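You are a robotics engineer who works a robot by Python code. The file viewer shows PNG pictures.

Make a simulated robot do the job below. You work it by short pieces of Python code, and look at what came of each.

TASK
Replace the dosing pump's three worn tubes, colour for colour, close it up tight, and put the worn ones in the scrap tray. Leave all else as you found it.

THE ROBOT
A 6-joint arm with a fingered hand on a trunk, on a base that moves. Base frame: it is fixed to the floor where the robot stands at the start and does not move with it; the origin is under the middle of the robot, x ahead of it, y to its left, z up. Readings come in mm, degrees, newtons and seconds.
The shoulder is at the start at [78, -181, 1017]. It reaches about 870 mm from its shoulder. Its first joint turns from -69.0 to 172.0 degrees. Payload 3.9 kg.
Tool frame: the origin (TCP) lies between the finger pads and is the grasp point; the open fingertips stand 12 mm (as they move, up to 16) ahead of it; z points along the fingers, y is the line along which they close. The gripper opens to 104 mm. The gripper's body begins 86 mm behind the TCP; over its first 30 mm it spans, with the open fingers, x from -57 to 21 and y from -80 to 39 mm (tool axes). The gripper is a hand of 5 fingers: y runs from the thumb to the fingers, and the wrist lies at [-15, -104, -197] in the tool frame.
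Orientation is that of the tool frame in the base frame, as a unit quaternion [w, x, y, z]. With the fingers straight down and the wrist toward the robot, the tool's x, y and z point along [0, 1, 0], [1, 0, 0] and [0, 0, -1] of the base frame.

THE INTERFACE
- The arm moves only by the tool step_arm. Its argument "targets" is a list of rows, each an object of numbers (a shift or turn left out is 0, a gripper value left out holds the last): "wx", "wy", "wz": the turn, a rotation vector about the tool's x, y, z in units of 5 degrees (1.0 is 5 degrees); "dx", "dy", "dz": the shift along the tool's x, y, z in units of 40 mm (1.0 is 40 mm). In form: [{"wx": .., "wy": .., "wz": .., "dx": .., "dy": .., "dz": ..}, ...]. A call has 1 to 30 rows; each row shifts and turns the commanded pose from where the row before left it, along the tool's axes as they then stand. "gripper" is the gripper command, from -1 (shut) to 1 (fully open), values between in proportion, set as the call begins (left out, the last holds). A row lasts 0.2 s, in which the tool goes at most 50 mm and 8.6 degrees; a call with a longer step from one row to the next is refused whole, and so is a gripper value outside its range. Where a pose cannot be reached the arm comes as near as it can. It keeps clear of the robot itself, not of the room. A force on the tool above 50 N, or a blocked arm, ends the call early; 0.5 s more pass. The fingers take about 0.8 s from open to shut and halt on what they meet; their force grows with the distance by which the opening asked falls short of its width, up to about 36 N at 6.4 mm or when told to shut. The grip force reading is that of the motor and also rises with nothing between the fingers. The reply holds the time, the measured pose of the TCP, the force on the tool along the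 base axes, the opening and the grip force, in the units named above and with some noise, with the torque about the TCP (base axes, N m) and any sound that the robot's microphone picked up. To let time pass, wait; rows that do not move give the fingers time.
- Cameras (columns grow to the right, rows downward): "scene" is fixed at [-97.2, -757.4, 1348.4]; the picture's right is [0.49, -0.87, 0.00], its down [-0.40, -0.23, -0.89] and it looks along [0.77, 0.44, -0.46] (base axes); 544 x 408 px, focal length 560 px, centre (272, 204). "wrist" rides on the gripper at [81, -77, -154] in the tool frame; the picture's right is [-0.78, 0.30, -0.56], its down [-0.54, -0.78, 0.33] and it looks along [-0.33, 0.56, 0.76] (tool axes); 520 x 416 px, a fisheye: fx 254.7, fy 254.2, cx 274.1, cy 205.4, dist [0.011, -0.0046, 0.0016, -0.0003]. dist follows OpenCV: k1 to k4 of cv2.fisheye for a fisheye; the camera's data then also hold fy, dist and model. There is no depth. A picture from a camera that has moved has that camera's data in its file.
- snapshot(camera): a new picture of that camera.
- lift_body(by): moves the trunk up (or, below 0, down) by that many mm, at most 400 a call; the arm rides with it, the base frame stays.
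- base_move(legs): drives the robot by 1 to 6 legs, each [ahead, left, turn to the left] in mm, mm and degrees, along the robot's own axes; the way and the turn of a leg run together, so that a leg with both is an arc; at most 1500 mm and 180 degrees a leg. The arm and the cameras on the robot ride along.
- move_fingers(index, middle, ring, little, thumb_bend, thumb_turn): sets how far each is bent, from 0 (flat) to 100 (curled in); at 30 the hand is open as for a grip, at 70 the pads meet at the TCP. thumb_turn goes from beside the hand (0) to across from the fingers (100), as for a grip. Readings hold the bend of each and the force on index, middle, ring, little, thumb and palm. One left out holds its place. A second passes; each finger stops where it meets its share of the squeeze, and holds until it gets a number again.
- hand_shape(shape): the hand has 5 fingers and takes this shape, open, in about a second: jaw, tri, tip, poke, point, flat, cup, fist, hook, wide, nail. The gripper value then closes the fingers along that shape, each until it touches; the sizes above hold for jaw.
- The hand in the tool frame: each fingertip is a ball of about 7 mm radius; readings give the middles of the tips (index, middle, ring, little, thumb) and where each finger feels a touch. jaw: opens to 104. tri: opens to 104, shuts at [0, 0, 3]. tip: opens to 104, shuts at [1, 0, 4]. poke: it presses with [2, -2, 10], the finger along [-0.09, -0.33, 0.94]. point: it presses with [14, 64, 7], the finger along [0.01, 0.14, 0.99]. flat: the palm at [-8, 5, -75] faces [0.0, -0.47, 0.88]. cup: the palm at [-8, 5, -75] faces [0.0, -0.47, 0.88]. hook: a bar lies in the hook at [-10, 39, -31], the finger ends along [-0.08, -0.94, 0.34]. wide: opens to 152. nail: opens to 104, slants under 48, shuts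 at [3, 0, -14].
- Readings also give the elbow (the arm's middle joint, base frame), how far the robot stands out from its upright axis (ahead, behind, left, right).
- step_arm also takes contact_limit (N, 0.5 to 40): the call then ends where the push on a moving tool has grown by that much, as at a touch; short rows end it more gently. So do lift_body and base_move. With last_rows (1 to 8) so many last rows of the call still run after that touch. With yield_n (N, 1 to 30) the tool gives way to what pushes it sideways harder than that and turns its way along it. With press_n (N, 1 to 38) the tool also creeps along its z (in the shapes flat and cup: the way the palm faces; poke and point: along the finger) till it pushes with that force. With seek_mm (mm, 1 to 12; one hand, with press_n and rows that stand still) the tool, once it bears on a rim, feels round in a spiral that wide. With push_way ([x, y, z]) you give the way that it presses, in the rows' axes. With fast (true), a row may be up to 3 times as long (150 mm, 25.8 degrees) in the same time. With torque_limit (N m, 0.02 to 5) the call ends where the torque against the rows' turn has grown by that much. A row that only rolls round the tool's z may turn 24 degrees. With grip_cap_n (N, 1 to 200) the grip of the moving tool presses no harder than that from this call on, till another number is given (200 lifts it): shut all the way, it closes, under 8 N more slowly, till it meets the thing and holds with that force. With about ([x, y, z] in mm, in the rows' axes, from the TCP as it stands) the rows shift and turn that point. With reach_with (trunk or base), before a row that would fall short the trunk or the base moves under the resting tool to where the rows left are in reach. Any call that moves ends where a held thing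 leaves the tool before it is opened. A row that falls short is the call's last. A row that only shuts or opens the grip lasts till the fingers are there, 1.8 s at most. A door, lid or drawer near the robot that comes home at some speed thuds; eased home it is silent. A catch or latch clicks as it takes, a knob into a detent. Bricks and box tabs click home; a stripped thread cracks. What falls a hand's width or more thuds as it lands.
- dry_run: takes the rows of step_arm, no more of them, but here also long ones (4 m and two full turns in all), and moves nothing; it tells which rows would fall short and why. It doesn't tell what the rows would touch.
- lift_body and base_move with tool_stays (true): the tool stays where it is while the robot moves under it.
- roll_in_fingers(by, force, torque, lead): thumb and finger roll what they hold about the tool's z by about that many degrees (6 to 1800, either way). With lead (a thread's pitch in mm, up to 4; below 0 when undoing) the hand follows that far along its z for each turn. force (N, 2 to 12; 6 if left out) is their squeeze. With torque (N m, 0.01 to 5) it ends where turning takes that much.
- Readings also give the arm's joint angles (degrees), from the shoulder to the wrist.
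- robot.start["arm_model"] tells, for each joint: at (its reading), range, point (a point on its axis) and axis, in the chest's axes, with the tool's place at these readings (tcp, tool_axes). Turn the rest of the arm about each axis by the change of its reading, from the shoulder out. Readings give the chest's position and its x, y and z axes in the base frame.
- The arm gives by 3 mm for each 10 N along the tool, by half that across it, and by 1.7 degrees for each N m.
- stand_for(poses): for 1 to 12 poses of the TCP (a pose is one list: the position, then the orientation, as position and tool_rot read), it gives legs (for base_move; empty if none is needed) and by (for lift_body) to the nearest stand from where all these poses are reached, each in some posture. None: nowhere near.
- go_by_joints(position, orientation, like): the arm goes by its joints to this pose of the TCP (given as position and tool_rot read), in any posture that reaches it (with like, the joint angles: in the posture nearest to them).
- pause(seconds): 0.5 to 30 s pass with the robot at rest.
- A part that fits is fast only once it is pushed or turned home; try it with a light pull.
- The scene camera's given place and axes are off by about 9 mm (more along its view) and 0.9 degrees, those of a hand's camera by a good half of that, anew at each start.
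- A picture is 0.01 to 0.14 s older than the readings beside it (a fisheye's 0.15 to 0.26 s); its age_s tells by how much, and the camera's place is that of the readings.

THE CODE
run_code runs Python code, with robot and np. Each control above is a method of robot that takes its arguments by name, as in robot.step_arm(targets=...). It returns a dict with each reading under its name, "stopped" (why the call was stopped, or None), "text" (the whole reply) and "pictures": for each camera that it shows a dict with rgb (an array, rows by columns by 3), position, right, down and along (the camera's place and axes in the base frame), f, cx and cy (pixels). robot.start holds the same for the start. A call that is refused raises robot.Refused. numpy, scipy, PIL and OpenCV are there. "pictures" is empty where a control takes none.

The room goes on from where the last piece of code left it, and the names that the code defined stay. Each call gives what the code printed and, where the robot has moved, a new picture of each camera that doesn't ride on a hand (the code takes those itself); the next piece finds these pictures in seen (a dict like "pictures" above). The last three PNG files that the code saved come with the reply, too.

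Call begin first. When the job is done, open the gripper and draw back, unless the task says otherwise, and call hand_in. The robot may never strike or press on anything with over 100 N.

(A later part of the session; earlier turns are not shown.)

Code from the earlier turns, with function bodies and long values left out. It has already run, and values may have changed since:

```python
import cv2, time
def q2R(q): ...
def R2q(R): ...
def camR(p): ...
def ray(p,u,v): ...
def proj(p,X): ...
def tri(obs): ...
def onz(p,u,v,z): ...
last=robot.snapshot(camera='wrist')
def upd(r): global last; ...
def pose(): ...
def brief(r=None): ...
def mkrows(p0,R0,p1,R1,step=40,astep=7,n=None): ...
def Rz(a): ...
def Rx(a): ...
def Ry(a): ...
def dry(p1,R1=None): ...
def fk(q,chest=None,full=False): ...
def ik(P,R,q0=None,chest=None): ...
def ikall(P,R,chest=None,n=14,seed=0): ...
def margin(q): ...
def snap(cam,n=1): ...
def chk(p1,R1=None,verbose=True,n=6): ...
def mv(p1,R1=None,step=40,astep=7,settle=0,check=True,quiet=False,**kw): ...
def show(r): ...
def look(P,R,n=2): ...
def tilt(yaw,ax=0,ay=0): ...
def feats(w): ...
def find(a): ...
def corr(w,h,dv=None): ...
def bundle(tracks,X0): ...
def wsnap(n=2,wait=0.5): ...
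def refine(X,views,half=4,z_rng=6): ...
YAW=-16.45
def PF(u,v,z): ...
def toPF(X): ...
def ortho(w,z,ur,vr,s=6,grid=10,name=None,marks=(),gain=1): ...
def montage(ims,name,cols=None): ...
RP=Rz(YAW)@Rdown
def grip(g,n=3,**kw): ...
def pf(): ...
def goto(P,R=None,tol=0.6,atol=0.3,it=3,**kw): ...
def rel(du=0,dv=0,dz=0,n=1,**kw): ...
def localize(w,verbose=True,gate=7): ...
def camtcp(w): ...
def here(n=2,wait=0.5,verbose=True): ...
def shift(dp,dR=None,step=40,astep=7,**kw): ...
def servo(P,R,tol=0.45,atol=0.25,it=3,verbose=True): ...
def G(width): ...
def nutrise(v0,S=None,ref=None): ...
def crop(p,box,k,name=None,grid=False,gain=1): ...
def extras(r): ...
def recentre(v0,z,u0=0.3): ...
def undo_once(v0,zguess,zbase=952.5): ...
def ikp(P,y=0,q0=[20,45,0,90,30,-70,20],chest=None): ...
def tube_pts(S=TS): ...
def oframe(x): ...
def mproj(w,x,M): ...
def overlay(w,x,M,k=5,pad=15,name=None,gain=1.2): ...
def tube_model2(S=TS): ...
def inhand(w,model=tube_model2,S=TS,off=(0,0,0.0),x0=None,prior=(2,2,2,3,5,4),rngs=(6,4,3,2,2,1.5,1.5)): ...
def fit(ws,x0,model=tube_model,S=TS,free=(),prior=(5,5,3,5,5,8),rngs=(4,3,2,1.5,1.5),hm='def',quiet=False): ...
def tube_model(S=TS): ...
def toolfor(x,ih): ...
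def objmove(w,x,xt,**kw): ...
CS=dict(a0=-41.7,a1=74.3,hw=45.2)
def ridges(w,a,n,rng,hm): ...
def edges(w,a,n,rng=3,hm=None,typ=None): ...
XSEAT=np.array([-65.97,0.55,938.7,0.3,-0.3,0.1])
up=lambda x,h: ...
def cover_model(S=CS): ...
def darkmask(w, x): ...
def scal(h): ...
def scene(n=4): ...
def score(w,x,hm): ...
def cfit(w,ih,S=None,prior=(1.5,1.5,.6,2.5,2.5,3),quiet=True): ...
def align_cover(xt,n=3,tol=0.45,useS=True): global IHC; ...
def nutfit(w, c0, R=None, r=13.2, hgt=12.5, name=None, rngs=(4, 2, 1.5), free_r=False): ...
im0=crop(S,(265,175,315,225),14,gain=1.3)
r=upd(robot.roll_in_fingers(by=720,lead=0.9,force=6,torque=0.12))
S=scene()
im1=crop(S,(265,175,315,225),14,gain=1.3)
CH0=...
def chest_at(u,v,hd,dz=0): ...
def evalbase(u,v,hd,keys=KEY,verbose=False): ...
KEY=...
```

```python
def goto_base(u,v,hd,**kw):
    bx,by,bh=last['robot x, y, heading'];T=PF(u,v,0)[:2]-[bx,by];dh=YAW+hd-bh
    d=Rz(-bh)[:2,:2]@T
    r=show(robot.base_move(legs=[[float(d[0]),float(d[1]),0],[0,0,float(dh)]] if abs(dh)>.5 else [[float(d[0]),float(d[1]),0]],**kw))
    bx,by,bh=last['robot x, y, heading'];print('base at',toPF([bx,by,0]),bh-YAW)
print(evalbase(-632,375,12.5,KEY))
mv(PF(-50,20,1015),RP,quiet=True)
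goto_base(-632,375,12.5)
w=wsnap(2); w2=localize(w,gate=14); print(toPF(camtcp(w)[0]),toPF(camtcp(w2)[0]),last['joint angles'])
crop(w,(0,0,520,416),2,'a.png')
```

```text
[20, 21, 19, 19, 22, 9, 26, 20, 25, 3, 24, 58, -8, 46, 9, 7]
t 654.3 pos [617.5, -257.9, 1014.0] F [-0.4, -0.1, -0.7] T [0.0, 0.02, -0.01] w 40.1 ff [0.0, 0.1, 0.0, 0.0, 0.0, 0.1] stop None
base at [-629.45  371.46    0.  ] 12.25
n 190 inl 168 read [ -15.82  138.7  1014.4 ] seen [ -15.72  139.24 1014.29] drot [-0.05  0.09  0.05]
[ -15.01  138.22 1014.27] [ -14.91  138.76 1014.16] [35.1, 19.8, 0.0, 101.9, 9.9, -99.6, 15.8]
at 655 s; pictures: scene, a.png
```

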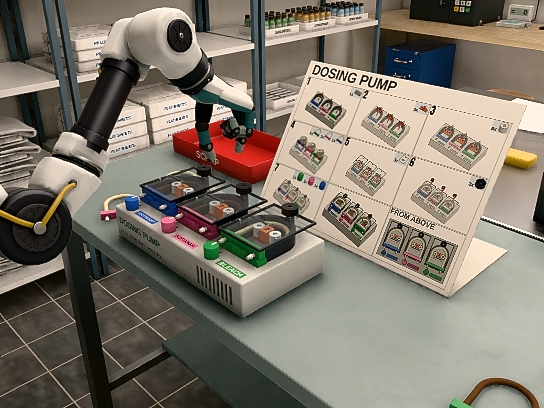

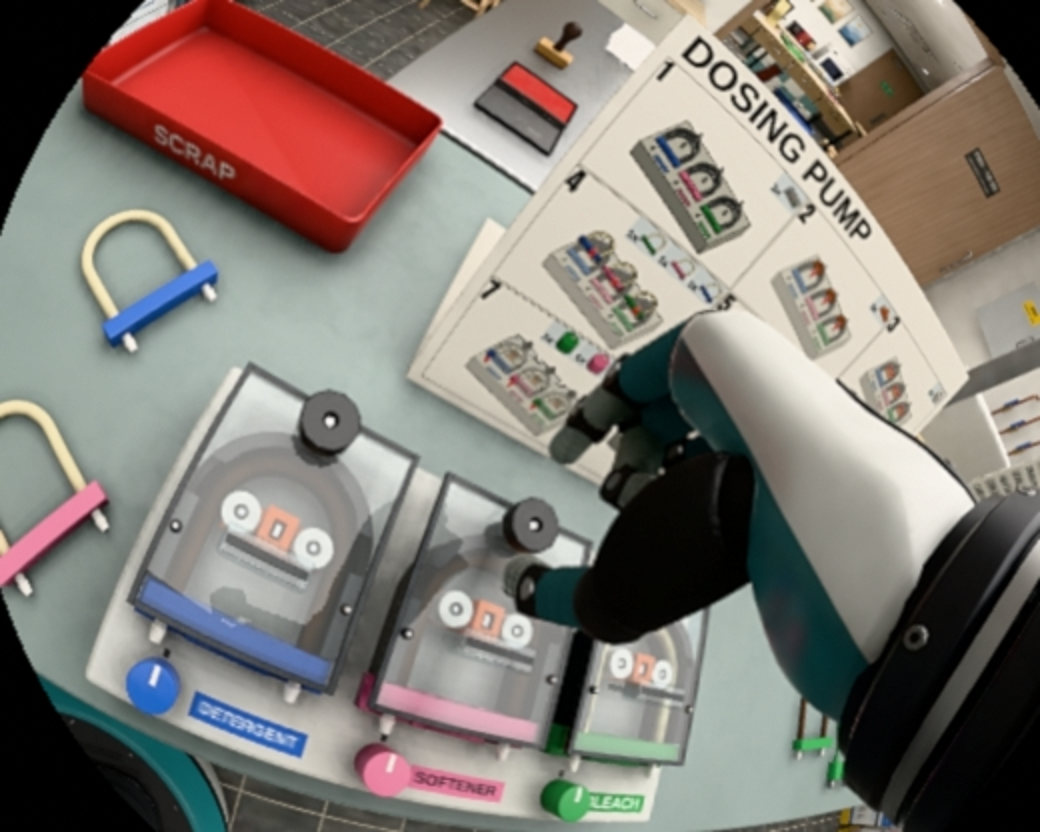

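```python
def straddle_nut(v0,z=952.8):
    grip(G(42),2)
    mv(PF(0,v0,975),RP,quiet=True)
    w=servo(PF(0,v0+.2,971),RP)
    c,im=nutfit(w,PF(0,v0,952.5+v0/220)); print('nut',toPF(c))
    r=shift(np.array([0,0,z-971]),step=2,contact_limit=2); brief()
    w=servo(PF(-0.2,v0+.2,z),RP); return w
def tq(n=6):
    T=[];F=[]
    for i in range(n): upd(robot.pause(seconds=0.5)); T.append(last['torque']);F.append(last['mean force'])
    return np.mean(T,0),np.mean(F,0)
def roll(deg,n=1,**kw): return upd(robot.step_arm(targets=[dict(wz=deg/5/n)]*n,**kw))
w=straddle_nut(110,953.2)
grip(-1,1,grip_cap_n=14); grip(-1,3); brief()
print(tq(8))
for i in range(12):
    roll(-2); T,F=tq(5); print(pf()[1][2].round(1),T.round(3),F,last['fingertips'][0],last['fingertips'][4],last['finger forces'])
```

```text
servo [ -0.28 109.95 971.38] [-0.25 -0.19  0.16]
nut [  0.49 108.69 953.  ]
t 661.3 pos [623.4, -289.2, 953.5] F [0.5, 0.5, -0.2] T [0.0, 0.01, 0.02] w 42.4 ff [0.0, 0.2, 0.0, 0.0, 0.0, 0.0] stop None
servo [ -0.06 110.74 953.61] [-0.14  0.   -0.37]
t 666.5 pos [624.4, -290.0, 953.5] F [1.9, 1.0, 1.3] T [0.0, 0.01, -0.02] w 23.1 ff [7.8, 0.1, 0.0, 0.0, 6.2, 0.1] stop None
(array([ 0.  , -0.01, -0.  ]), array([2.09, 1.07, 0.28]))
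1.9 [ 0.01 -0.04 -0.01] [1.99 2.12 0.08] [0.8, 16.9, 4.1] [0.3, -20.1, 3.4] [13.3, 0.0, 0.1, 0.0, 12.1, 0.0]
3.9 [ 0.01 -0.02 -0.01] [2.76 2.37 0.1 ] [0.8, 16.9, 4.1] [-1.0, -18.1, 3.5] [13.6, 0.0, 0.0, 0.0, 11.7, 0.0]
5.9 [-0.01 -0.01 -0.03] [ 1.5   2.38 -0.  ] [0.8, 16.9, 4.1] [-1.0, -18.1, 3.5] [12.6, 0.0, 0.1, 0.0, 11.7, 0.0]
7.7 [ 0.01 -0.03 -0.04] [1.52 2.17 0.05] [0.8, 16.9, 4.1] [-1.0, -18.1, 3.5] [12.7, 0.0, 0.1, 0.1, 10.8, 0.0]
9.6 [ 0.02 -0.02 -0.06] [1.56 2.68 0.03] [0.8, 16.9, 4.1] [-0.2, -19.8, 2.4] [12.7, 0.0, 0.1, 0.1, 10.7, 0.0]
11.5 [ 0.   -0.03 -0.06] [2.39 2.45 0.11] [1.1, 16.9, 3.4] [0.1, -19.0, 3.5] [13.0, 0.0, 0.1, 0.1, 10.0, 0.0]
13.9 [-0.01 -0.02 -0.07] [1.91 2.18 0.  ] [0.5, 17.5, 3.8] [0.2, -18.4, 1.5] [13.3, 0.1, 0.0, 0.0, 11.0, 0.0]
15.6 [ 0.   -0.04 -0.09] [ 1.92  2.63 -0.04] [0.5, 17.5, 3.8] [0.2, -18.4, 1.5] [13.4, 0.0, 0.1, 0.0, 11.0, 0.1]
17.6 [ 0.   -0.03 -0.07] [ 2.1   3.17 -0.  ] [0.5, 17.5, 3.8] [0.2, -18.4, 1.5] [13.7, 0.0, 0.0, 0.0, 10.8, 0.0]
19.4 [ 0.   -0.01 -0.08] [1.76 2.75 0.01] [0.5, 17.5, 3.8] [0.2, -18.4, 1.5] [13.7, 0.0, 0.0, 0.0, 11.1, 0.0]
21.6 [-0.   -0.05 -0.07] [ 2.28  2.71 -0.05] [0.5, 17.5, 3.8] [0.2, -18.4, 1.5] [13.9, 0.1, 0.0, 0.0, 10.9, 0.1]
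23.5 [-0.   -0.03 -0.06] [ 1.83  2.85 -0.04] [0.5, 17.5, 3.8] [0.2, -18.4, 1.5] [13.6, 0.1, 0.1, 0.1, 11.0, 0.0]
at 707 s; pictures: scene
```

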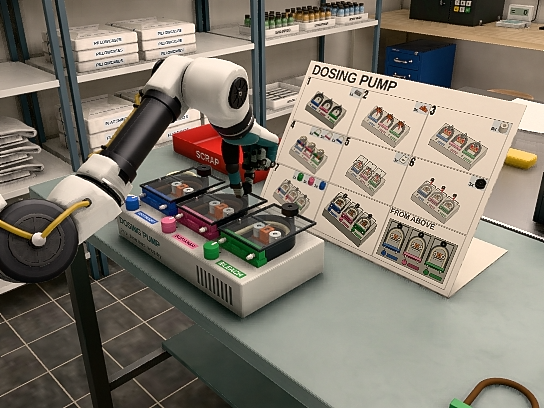

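```python
wa=wsnap(3)
for i in range(6):
    roll(-6); T,F=tq(5); print(pf()[1][2].round(1),np.round(T[2],3),F,last['fingertips'][0],last['fingertips'][4],last['finger forces'])
wb=wsnap(3)
montage([crop(wa,(240,215,310,290),10,gain=2),crop(wb,(240,215,310,290),10,gain=2)],'a.png')
```

```text
29.8 -0.062 [ 2.15  2.64 -0.01] [0.5, 17.5, 3.8] [0.2, -18.4, 1.5] [14.0, 0.0, 0.1, 0.1, 10.8, 0.0]
36.1 0.012 [ 1.22  3.08 -0.06] [0.2, 16.8, 3.8] [-0.8, -20.4, 1.4] [14.0, 0.0, 0.1, 0.0, 11.4, 0.0]
41.8 -0.034 [ 1.94  1.88 -0.01] [0.2, 16.8, 3.8] [0.9, -18.8, 3.0] [13.5, 0.0, 0.0, 0.0, 10.8, 0.0]
47.8 -0.05 [ 1.67  2.83 -0.02] [0.1, 16.6, 4.7] [-0.4, -18.3, 3.4] [14.3, 0.2, 0.0, 0.0, 10.8, 0.0]
54.0 -0.034 [0.66 3.81 0.14] [1.9, 16.8, 4.2] [0.2, -19.0, 2.9] [13.9, 0.0, 0.0, 0.0, 10.3, 0.0]
60.0 -0.006 [-0.12  3.4   0.12] [0.2, 17.0, 4.1] [0.2, -19.0, 2.9] [14.7, 0.0, 0.1, 0.1, 11.8, 0.0]
at 727 s; pictures: scene, a.png
```

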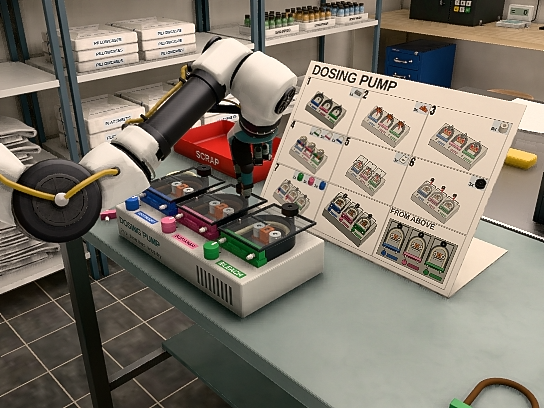

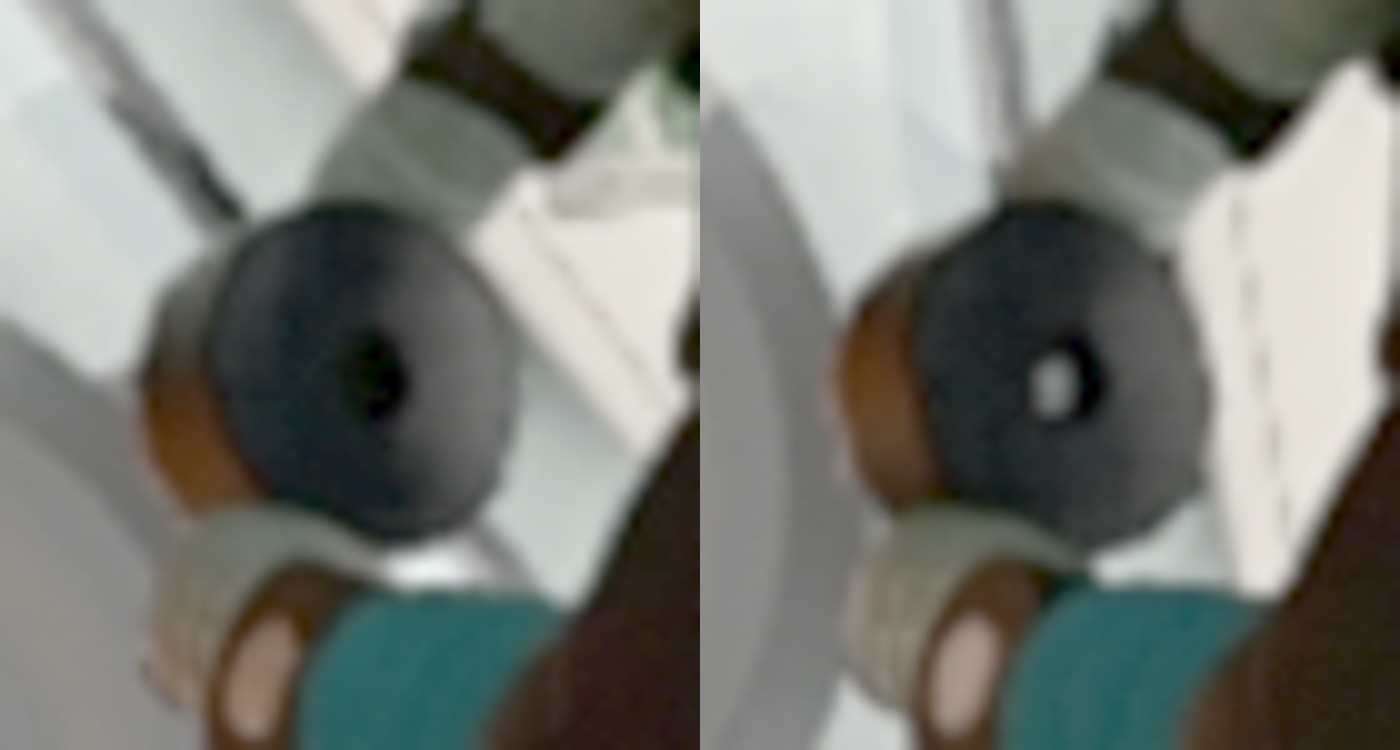

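```python
grip(G(40),2,grip_cap_n=6)
def undo_loop(v0,z,n=3,**kw):
    for i in range(n):
        recentre(v0+.2,z,-0.2)
        S=scene(); x=nutrise(v0,S)[0]; print('rise',x)
        t0=time.time(); r=upd(robot.roll_in_fingers(by=-900,lead=-1.0,force=6,**kw)); brief(); ex=extras(r); print(ex,round(time.time()-t0))
        if r['stopped']: return r
        rolled=abs(r['fingers rolled']); z=953+x[0]+rolled/360
    return r
r=undo_loop(110,953.5,2,torque=0.15)
w=here(); crop(w,(200,170,340,310),6,'a.png',gain=1.5)
```

```text
servo [  0.21 110.77 953.34] [ 0.29  0.03 -0.09]
rise (np.float64(0.6842981312245923), np.float64(-0.125))
t 811.3 pos [624.1, -288.3, 955.6] F [0.5, 0.3, -0.4] T [-0.02, 0.01, 0.02] w 35.9 ff [0.0, 0.1, 0.0, 0.1, 0.0, 0.0] stop None
['fingers rolled: -770.0', 'strokes: 7'] 123
servo [  0.54 109.52 955.84] [ 0.22  0.07 -0.2 ]
rise (np.float64(18.704148920138856), np.float64(-3.0))
t 885.9 pos [623.7, -288.3, 962.2] F [0.3, 0.4, -0.1] T [-0.01, 0.01, 0.01] w 20.1 ff [5.5, 0.0, 0.0, 0.0, 5.6, 0.0] stop it has come off its thread and is still held
['fingers rolled: -620.0', 'strokes: 6', 'stopped: it has come off its thread and is still held'] 103
seen [ -1.73 109.84 962.52] [ 1.01 -0.69 79.52] read [ -0.92 110.46 962.3 ] meanF [-0.15, 0.57, -0.03]
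at 886 s; pictures: scene, a.png
```

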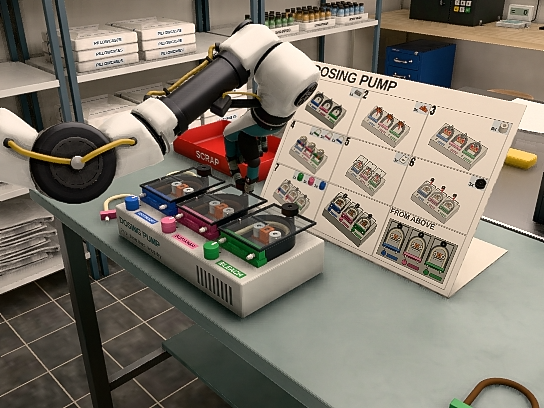

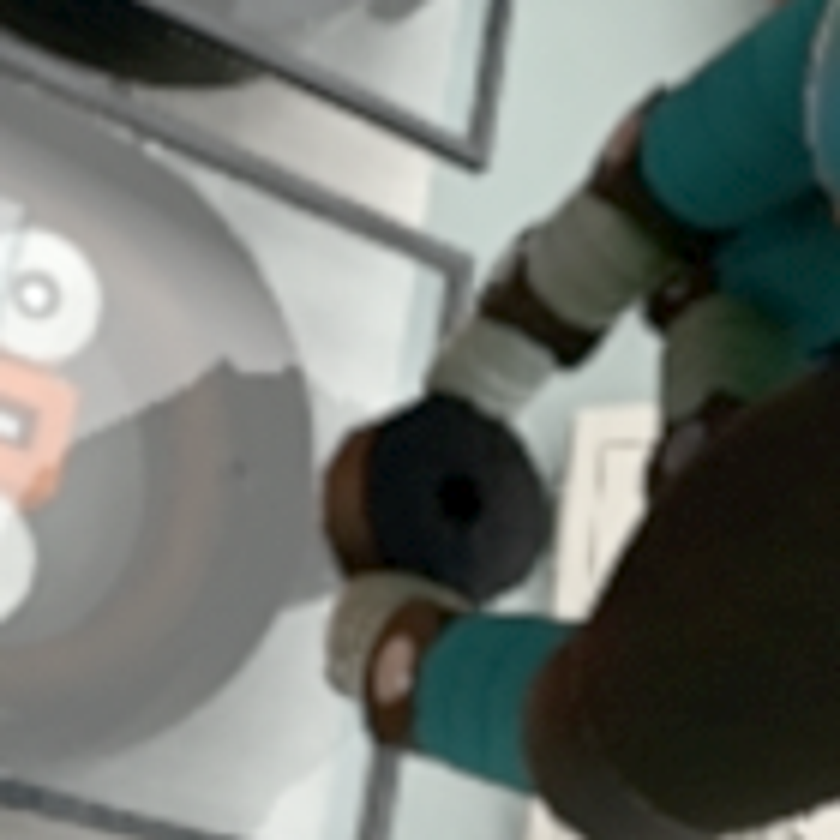

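```python
def park_nut(u,v):
    shift(np.array([0,0,25.]),step=4)
    P=toPF(pose()[0]); mv(PF(-5,P[1],995),RP,quiet=True); brief()
    mv(PF(u,v,990),RP,step=25,quiet=True); mv(PF(u,v,880),RP,step=25,quiet=True)
    r=shift(np.array([0,0,-22.]),step=1.5,contact_limit=1.5); brief()
    w=wsnap(); im=crop(w,(200,170,340,310),5,gain=1.5)
    assert r['stopped'] and pose()[0][2]<868
    grip(G(42),3); shift(np.array([0,0,28.]),step=8)
    w=here(); c,im2=nutfit(w,PF(u,v,863)); print('nut parked',toPF(c)); montage([im,im2],'a.png'); return c
for P in [(10,-110,863),(10,-110,990),(-85,-140,866),(-60,-130,960),(-66,-100,985)]: ikp(P)
NUTC=park_nut(10,-110)
```

```text
(10, -110, 863) 0 [ 33.  44.   0.  56.  44. -59. -12.] 0.0 54 [-380.    8. 1065.]
(10, -110, 990) 0 [ 36.  51.   0.  70.  46. -74.  -4.] 0.0 41 [-379.  -21. 1101.]
(-85, -140, 866) 0 [ -5.  66.   0.  82.  63. -44.   7.] 0.0 61 [-494.  -92. 1119.]
(-60, -130, 960) 0 [  0.  75.   0.  87.  68. -52.  12.] 0.0 57 [-478. -105. 1168.]
(-66, -100, 985) 0 [-10.  87.   0.  95.  71. -44.  24.] 4.2 49 [-478. -116. 1229.]
t 891.6 pos [620.6, -288.7, 995.3] F [0.1, 0.5, 0.9] T [-0.02, -0.03, 0.0] w 19.9 ff [5.7, 0.0, 0.0, 0.0, 5.7, 0.0] stop None
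  >> ["stopped in row 13: the force on the tool changed by as much as was asked; the commanded pose now lies on the row's line, as far along as the tool got"]
t 898.6 pos [570.7, -502.6, 863.9] F [-0.2, -0.4, 2.2] T [0.03, 0.0, 0.01] w 19.6 ff [5.8, 0.0, 0.0, 0.0, 5.8, 0.0] stop stopped in row 13: the force on the tool changed by as much as was asked; the commanded pose now lies on the row's line, as far along as the tool got
seen [   8.48 -109.18  891.95] [0.03 0.08 0.07] read [   6.76 -109.78  891.6 ] meanF [0.18, 0.17, -0.41]
nut parked [  10.5  -110.93  863.  ]
at 903 s; pictures: scene, a.png
```

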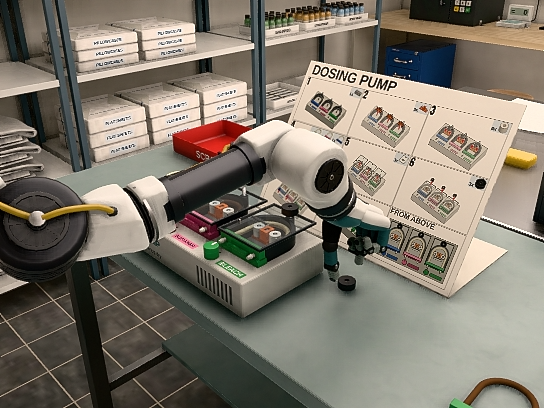

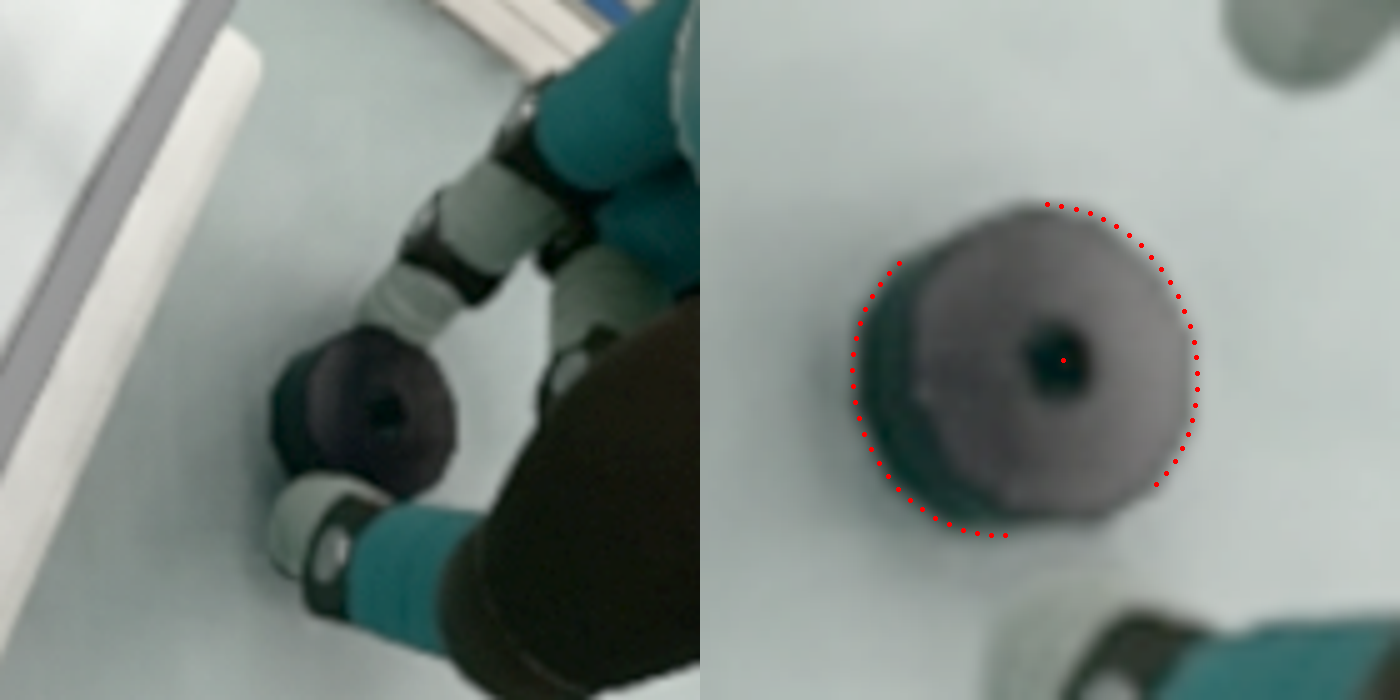

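```python
for P in [(-35,-120,985),(-40,-185,960),(-40,-185,866),(-45,0,985)]: ikp(P)
mv(PF(5,-110,990),RP,quiet=True)
upd(robot.hand_shape(shape='tri')); grip(G(22),3,grip_cap_n=12)
def seat_of(v0): return XSEAT+[0.1*v0/110,v0-0.1*v0/110,0.5*v0/110,0,0,0]
def take_cover(v0):
    mv(PF(-50,v0,990),RP,quiet=True)
    w1=here(3)
    mv(PF(-66,v0,974),RP,quiet=True); w=servo(PF(-66,v0+.3,972),RP)
    montage([ortho(w1,939.5,(-130,20),(v0-60,v0+60),5),ortho(w,954,(-96,-36),(v0-30,v0+30),10)],'b.png')
    grip(G(18),2)
    r=shift(np.array([0,0,-22.]),step=1.5,contact_limit=2); brief()
    w=servo(PF(-66,v0+.3,953+v0/220),RP)
    S=scene(); xs=[]
    ih=(RP.T@np.array([0,0,-14.]),RP.T@Rz(YAW))
    ih,x,h=cfit(w,ih,S,prior=(1.5,1.5,1,.5,.5,1)); print('seated',x,h)
    grip(-1,1,grip_cap_n=12); grip(-1,3); brief(); print(last['fingertips'],last.get('mean force'))
    for i in range(4):
        r=shift(np.array([0,0,2.5]),step=1); upd(robot.pause(seconds=0.5)); print(pf()[0],last['mean force'],last['gripper_width'],last['finger forces'])
        assert last['mean force'][2]>-6
    shift(np.array([0,0,12.]),step=2); shift(np.array([0,0,11.]),step=4)
    w2=here(); ih2,x2,h=cfit(w2,ih,scene()); print('held',x2,h)
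    montage([overlay(w,x,cover_model(),k=5),overlay(w2,x2,cover_model(),k=5)],'a.png')
    return x,ih2
XSP,IHC=take_cover(110)
```

```text
(-35, -120, 985) 0 [ 18.  64.   0.  83.  59. -66.   6.] 0.0 49 [-444.  -76. 1125.]
(-40, -185, 960) 0 [ 23.  63.   0.  67.  63. -63.  -9.] 0.0 52 [-431.  -70. 1126.]
(-40, -185, 866) 0 [ 25.  54.   0.  55.  59. -56. -19.] 0.0 53 [-415.  -39. 1089.]
(-45, 0, 985) 0 [ 15.  55.   0. 102.  44. -76.  22.] 0.0 39 [-444.  -48. 1076.]
seen [-49.95 114.14 990.86] [-0.31  0.18 -0.04] read [-50.2  113.53 988.8 ] meanF [0.08, -0.15, 0.0]
servo [-66.01 110.21 971.22] [ 0.09 -0.1  -0.06]
  >> ["stopped in row 14: the force on the tool changed by as much as was asked; the commanded pose now lies on the row's line, as far along as the tool got"]
t 917.6 pos [559.7, -272.2, 953.0] F [0.3, -0.1, 0.9] T [0.0, -0.01, 0.05] w 16.4 ff [0.0, 0.0, 0.0, 0.1, 0.1, 0.1] stop stopped in row 14: the force on the tool changed by as much as was asked; the commanded pose now lies on the row's line, as far along as the tool got
servo [-66.   110.43 953.51] [-0.21  0.28 -0.04]
seated [-65.54 111.01 939.28   0.02  -0.24  -0.53] [  0.52   0.63 -14.22   0.23  -0.52  -0.49]
t 922.3 pos [560.6, -270.6, 952.5] F [0.1, -1.1, 0.0] T [-0.03, -0.06, -0.03] w 8.6 ff [6.7, 5.3, 0.0, 0.1, 11.6, 0.0] stop None
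[[8.9, 10.4, 3.4], [-8.1, 11.2, 3.6], [-26.0, -5.7, -65.6], [-37.1, -6.8, -70.1], [-0.1, -11.9, 3.4]] [0.44, -0.06, -0.22]
[-65.56 109.73 955.6 ] [1.41, -0.76, -1.18] 8.6 [7.0, 5.6, 0.0, 0.0, 11.1, 0.1]
[-66.37 110.01 956.9 ] [1.8, -0.64, -0.92] 8.6 [7.0, 5.8, 0.0, 0.0, 10.9, 0.0]
[-66.55 109.22 958.7 ] [1.87, -0.35, -0.85] 8.6 [6.8, 5.9, 0.0, 0.0, 11.0, 0.0]
[-66.57 108.91 962.6 ] [0.02, -0.15, -0.87] 8.6 [6.4, 5.3, 0.1, 0.0, 11.7, 0.0]
seen [-65.65 109.89 986.53] [-0.24  0.3  -0.05] read [-65.93 109.93 986.6 ] meanF [-0.12, 0.58, -0.32]
held [-66.38 110.25 972.17   1.76   3.57  -0.56] [ -0.66   0.42 -14.36   2.     3.27  -0.5 ]
at 932 s; pictures: scene, b.png, a.png
```

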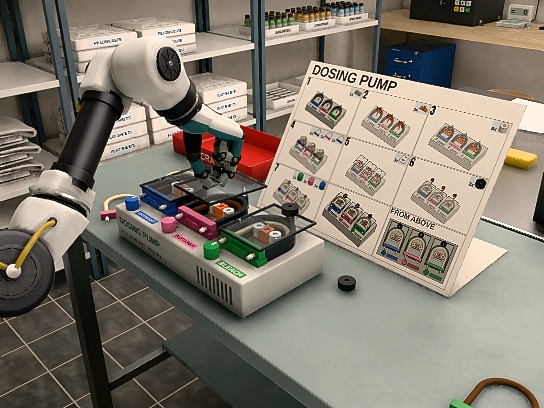

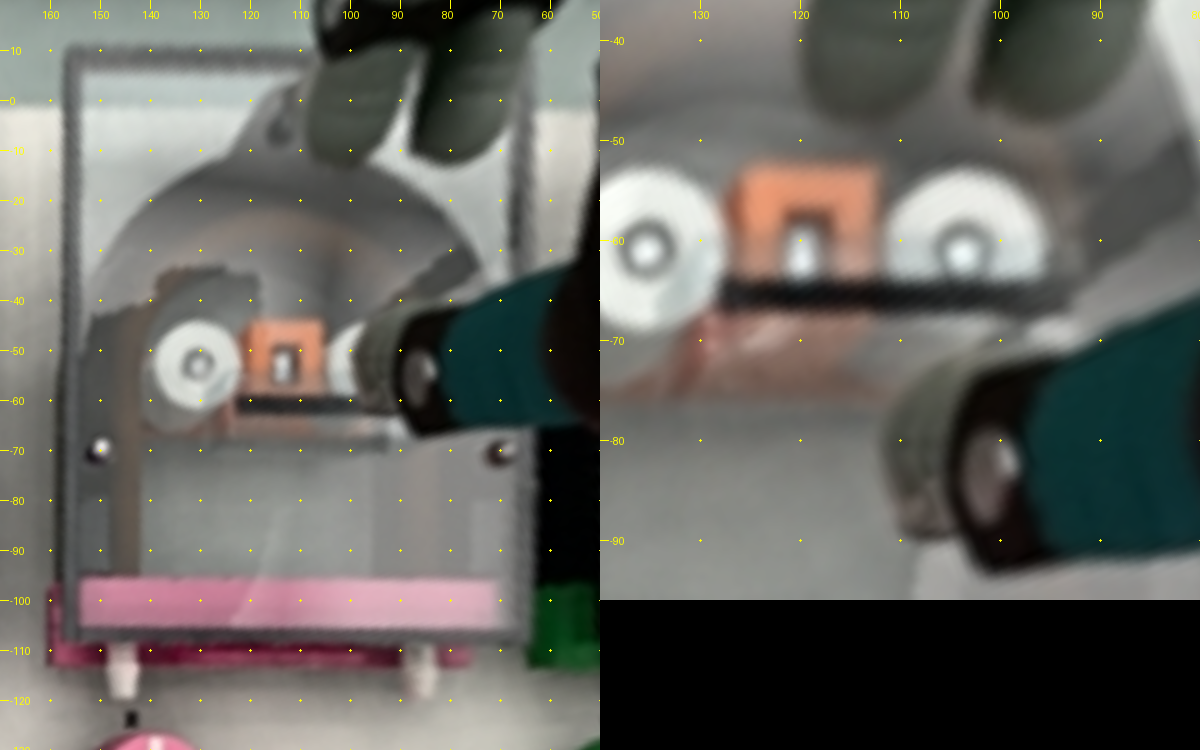

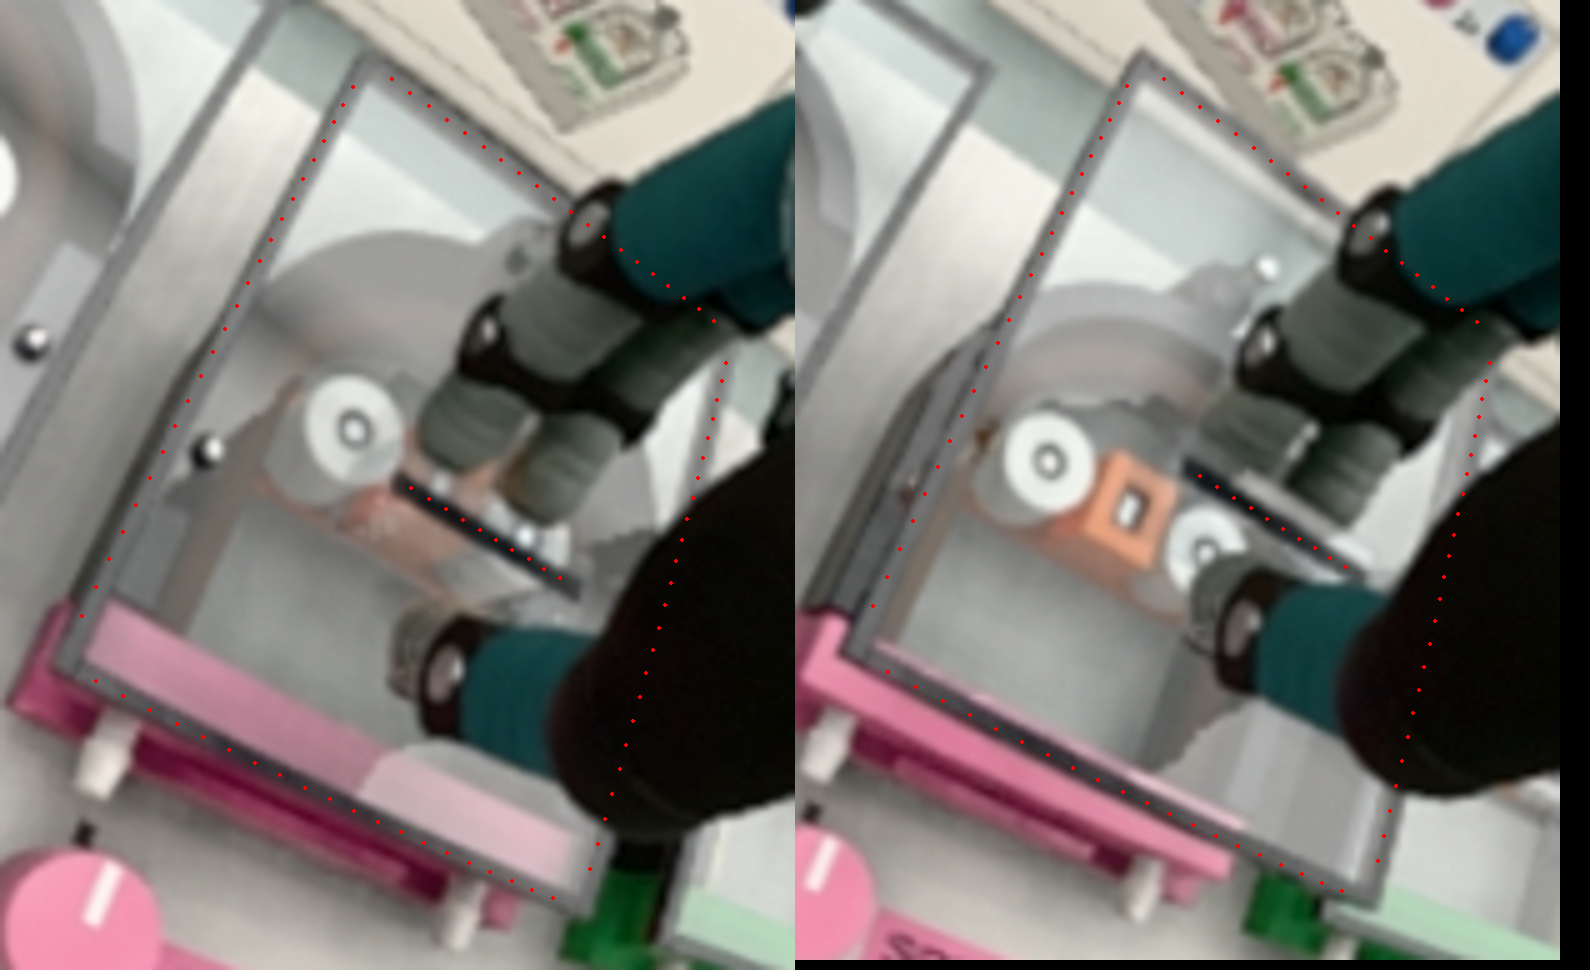

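```python
def park_cover(v0,ih,u=-40,v=-187):
    Rl=toolfor([0,0,0,0,0,0],ih)[1]
    mv(PF(-45,v0,995),Rl,step=15,quiet=True)
    mv(PF(-30,-120,992),step=20,quiet=True); mv(PF(u+5,v,965),step=20,quiet=True); mv(PF(u,v,882),step=20,quiet=True)
    r=shift(np.array([0,0,-22.]),step=1.5,contact_limit=2); brief()
    w=wsnap(); im=crop(w,(130,130,360,360),4)
    assert r['stopped'] and pose()[0][2]<872
    grip(G(24),3); shift(np.array([0,0,30.]),step=6); mv(pose()[0],RP,quiet=True)
    w=wsnap(); x=fit([w],[u,v,852.6,0,0,0],cover_model,CS,prior=(4,4,.1,.1,.1,3),rngs=(6,4,2,1.5,1))
    montage([im,overlay(w,x,cover_model(),k=5)],'a.png'); return x
XCP=park_cover(110,IHC)
def view_head(v0,name='b.png'):
    mv(PF(-30,v0-70,988),RP,quiet=True); A1=here(3)
    mv(PF(20,v0-40,985),RP,quiet=True); A2=here(3)
    montage([ortho(h,935.5,(-130,15),(v0-55,v0+55),5.8,gain=1.3) for h in (A1,A2)],name)
    return A1,A2
mv(PF(-30,-150,990),RP,quiet=True)
HP=view_head(110)
def barfit(ws,v0):
    M=lambda S:(lambda m:(m[0][m[2]==0],m[1][m[2]==0],m[2][m[2]==0]+1e-9*0))(tube_model(S))
    return fit(list(ws),[-101.6,v0+.5,934.6+v0/220,0,0,0],prior=(2,2,1,.3,.3,1),rngs=(3,2,1.5),hm=None)
XTP=barfit(HP,110)
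```

```text
>> ["stopped in row 14: the force on the tool changed by as much as was asked; the commanded pose now lies on the row's line, as far along as the tool got"]
t 941.7 pos [502.5, -563.8, 867.2] F [0.1, -0.5, 1.5] T [0.05, -0.01, -0.01] w 8.6 ff [7.2, 5.3, 0.1, 0.0, 13.2, 0.1] stop stopped in row 14: the force on the tool changed by as much as was asked; the commanded pose now lies on the row's line, as far along as the tool got
fit [ -40.44 -188.75  852.58    0.01    0.     -0.14] n 71 med px 0.12
seen [-29.96  41.12 987.22] [0.18 0.03 0.02] read [-30.45  39.91 987.4 ] meanF [0.12, -0.24, 0.0]
seen [ 21.32  72.83 985.8 ] [-0.14  0.35 -0.05] read [ 21.81  72.34 986.3 ] meanF [-0.12, 0.35, 0.66]
fit [-100.79  110.67  936.46   -0.12    0.45    0.03] n 355 med px 0.46
at 952 s; pictures: scene, a.png, b.png
```

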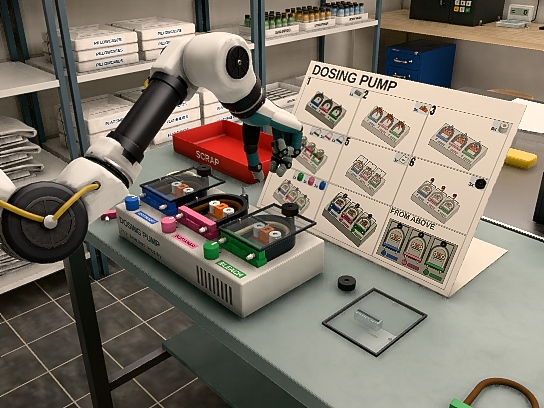

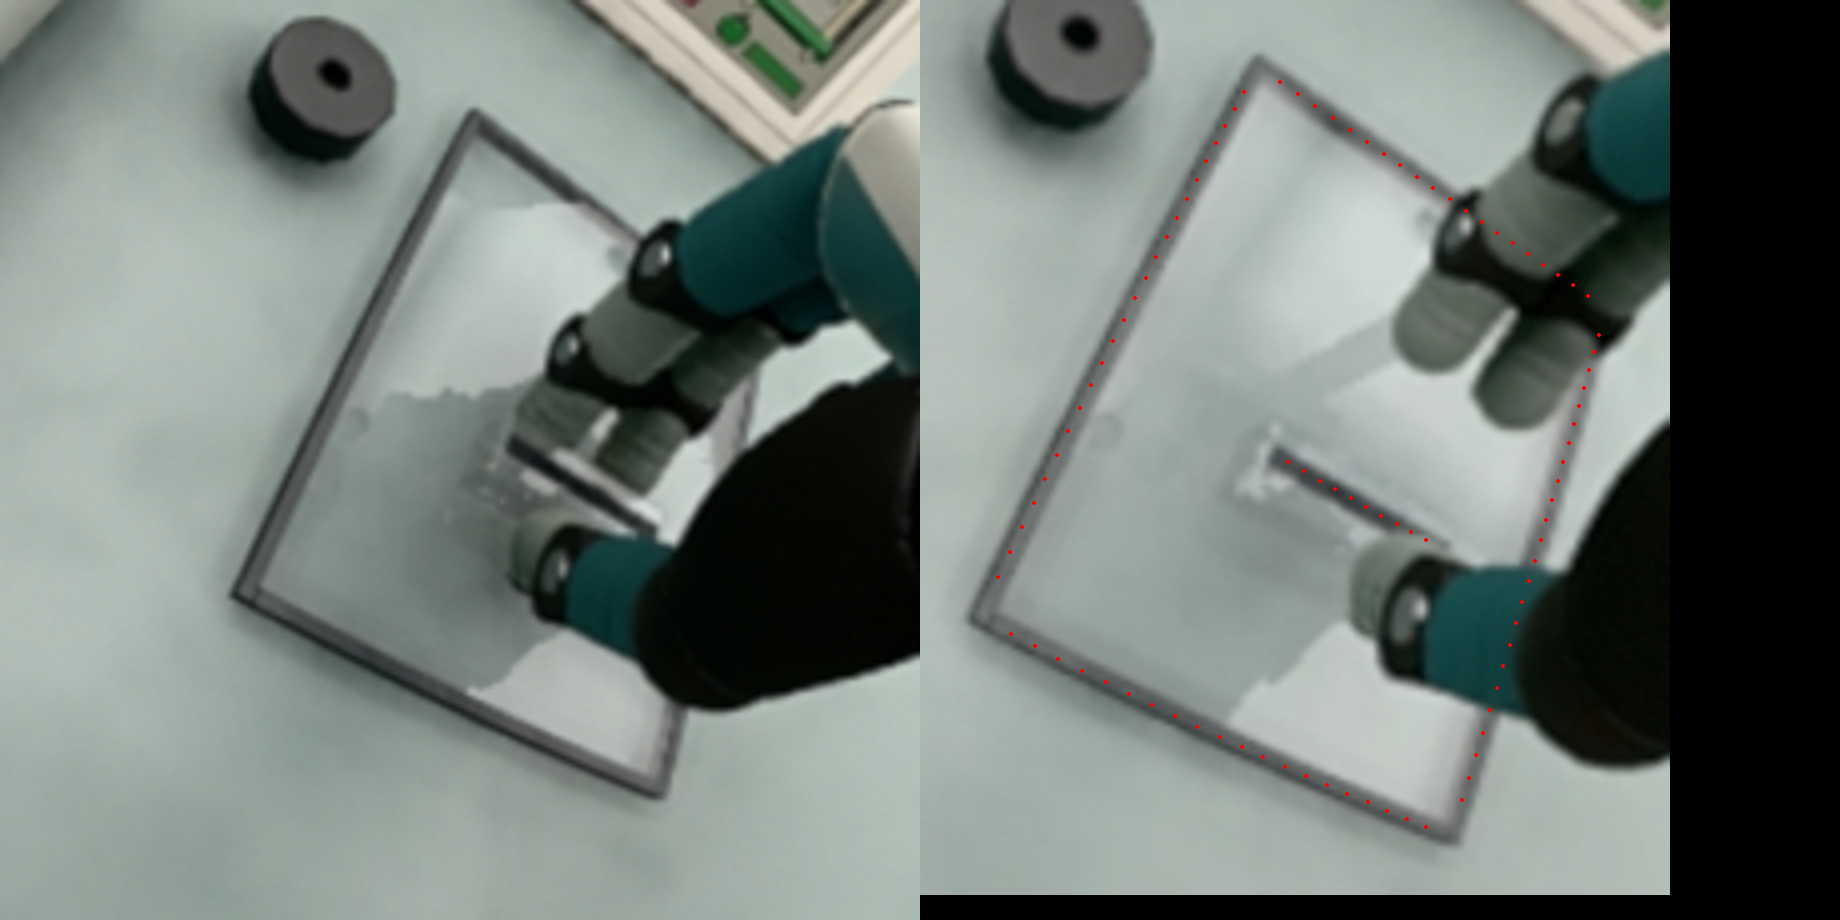

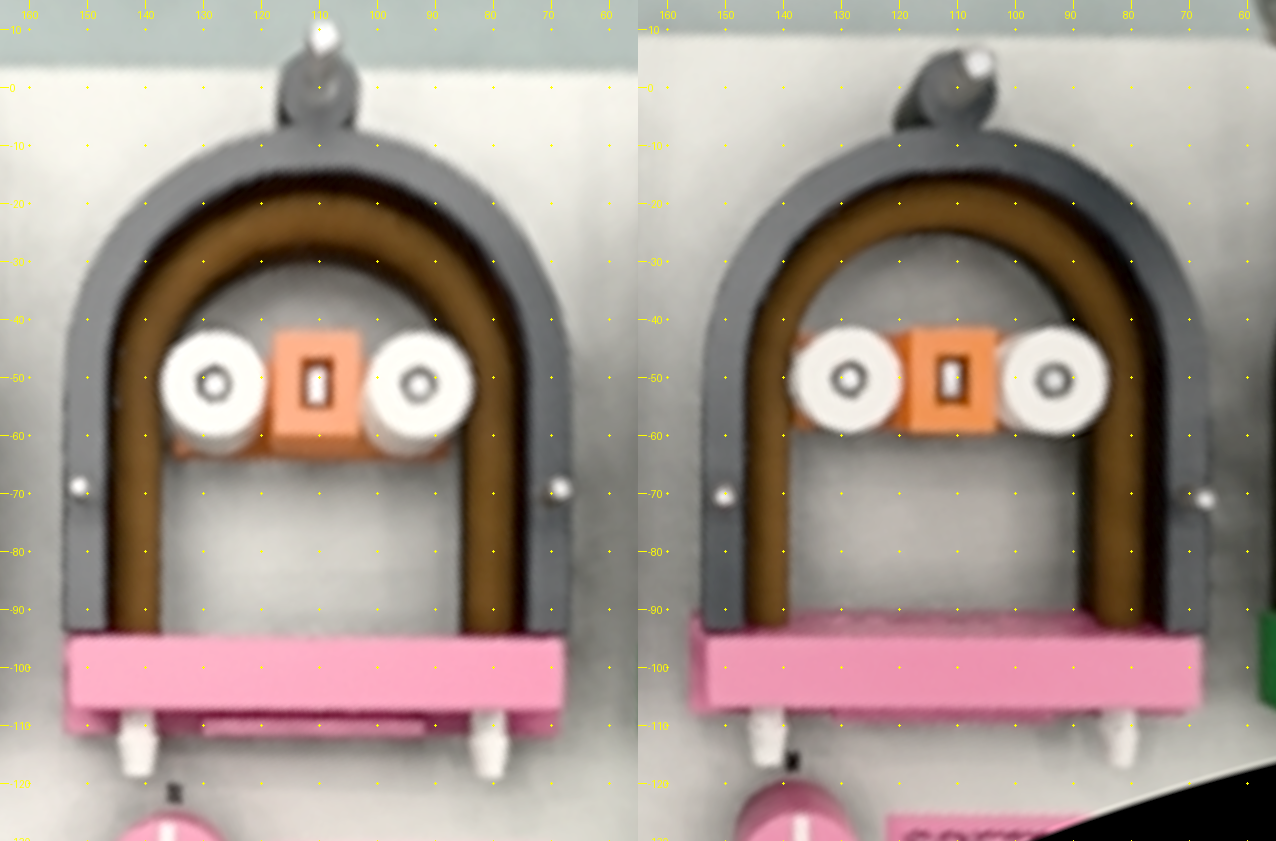

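```python
for P,y in [((-20,478,863),70),((-20,478,900),70),((-20,478,985),70),((-60,350,985),55),((-90,250,985),25),((0,478,863),80),((-40,478,863),80)]: ikp(P,y,[45,0,0,70,20,-80,-50])
def take_old(v0,xt):
    grip(G(22),2,grip_cap_n=12)
    mv(PF(xt[0],xt[1],985),RP,quiet=True); mv(PF(xt[0],xt[1],956),RP,quiet=True)
    servo(PF(xt[0],xt[1],954),RP)
    r=shift(np.array([0,0,xt[2]+0.3-954]),step=2,contact_limit=2); brief()
    w=servo(PF(xt[0],xt[1],xt[2]+.3),RP); print(last['mean force'])
    grip(-1,1,grip_cap_n=11); grip(-1,3); brief(); print(last['fingertips'],last.get('mean force'))
    for i in range(4):
        r=shift(np.array([0,0,3.]),step=1); upd(robot.pause(seconds=0.5)); print(pf()[0],last['mean force'],last['gripper_width'],last['finger forces'])
        assert last['mean force'][2]>-6
    w=here(); im=crop(w,(190,130,380,320),5,gain=1.2)
    shift(np.array([0,0,12.]),step=2); shift(np.array([0,0,26.]),step=6)
    w=here(); ih,x=inhand(w,prior=(2,2,.7,3,5,4)); montage([im,crop(w,(150,130,380,320),4,gain=1.2)],'a.png'); return ih
XTP=np.array([-100.9,110.4,935.3,0,0,0])
IH=take_old(110,XTP)
```

```text
(-20, 478, 863) 70 [ 45. -12.   0.  61.  19. -81. -50.] 0.0 11 [-349.  323. 1040.]
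(-20, 478, 900) 70 [ 46. -13.   0.  65.  19. -86. -48.] 0.0 10 [-346.  327. 1045.]
(-20, 478, 985) 70 [ 52. -14.   0.  72.  18. -97. -43.] 0.0 9 [-331.  335. 1070.]
(-60, 350, 985) 55 [  37.   -2.    0.  101.   23. -106.  -29.] 0.0 9 [-363.  258. 1002.]
(-90, 250, 985) 25 [  26.    9.    0.  117.   17. -104.   -4.] 0.0 11 [-405.  188.  967.]
(0, 478, 863) 80 [ 55. -10.   0.  43.  27. -79. -62.] 0.0 13 [-311.  316. 1085.]
(-40, 478, 863) 80 [ 45. -12.   0.  62.  23. -87. -58.] 0.0 11 [-351.  321. 1037.]
servo [-100.82  110.58  953.65] [-0.15 -0.06 -0.35]
t 959.9 pos [528.2, -259.9, 934.8] F [-0.3, -1.0, 0.7] T [-0.02, 0.0, 0.02] w 21.8 ff [0.0, 0.1, 0.0, 0.0, 0.1, 0.0] stop None
servo [-101.31  110.19  935.46] [-0.02 -0.    0.18]
[0.01, 0.07, 0.26]
t 965.0 pos [527.0, -260.5, 937.1] F [-0.7, 0.9, 1.0] T [0.03, 0.02, 0.03] w 8.1 ff [4.9, 5.6, 0.1, 0.1, 10.8, 0.0] stop None
[[9.6, 10.5, 3.6], [-9.1, 10.2, 4.1], [-25.2, -5.4, -64.4], [-37.7, -5.7, -69.7], [0.0, -12.5, 2.8]] [0.55, 0.56, 1.08]
[-100.6   110.12  937.9 ] [-0.15, 0.52, -0.14] 8.0 [4.7, 5.3, 0.1, 0.0, 10.1, 0.1]
[-101.41  109.67  941.3 ] [0.33, 0.75, -0.35] 8.0 [4.8, 5.2, 0.0, 0.0, 10.0, 0.0]
[-100.56  110.34  944.  ] [0.05, 0.29, 0.31] 8.0 [4.6, 5.4, 0.0, 0.1, 10.1, 0.0]
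[-101.61  110.34  946.9 ] [-0.2, -0.03, -0.12] 8.1 [4.1, 5.9, 0.0, 0.0, 9.9, 0.0]
seen [-100.38  109.4   946.45] [-0.01 -0.04  0.2 ] read [-101.61  110.34  946.8 ] meanF [-0.23, 0.04, 0.01]
seen [-99.54 110.05 985.  ] [-0.03  0.04  0.16] read [-99.3 110.3 984.6] meanF [0.12, 0.34, -0.11]
fit [-100.22  109.91  985.02   -0.56    1.74   -2.53] n 88 med px 0.37
in hand: offset [-0.68 -0.13  0.03] rot [-0.52  1.7  -2.7 ]
at 975 s; pictures: scene, a.png
```

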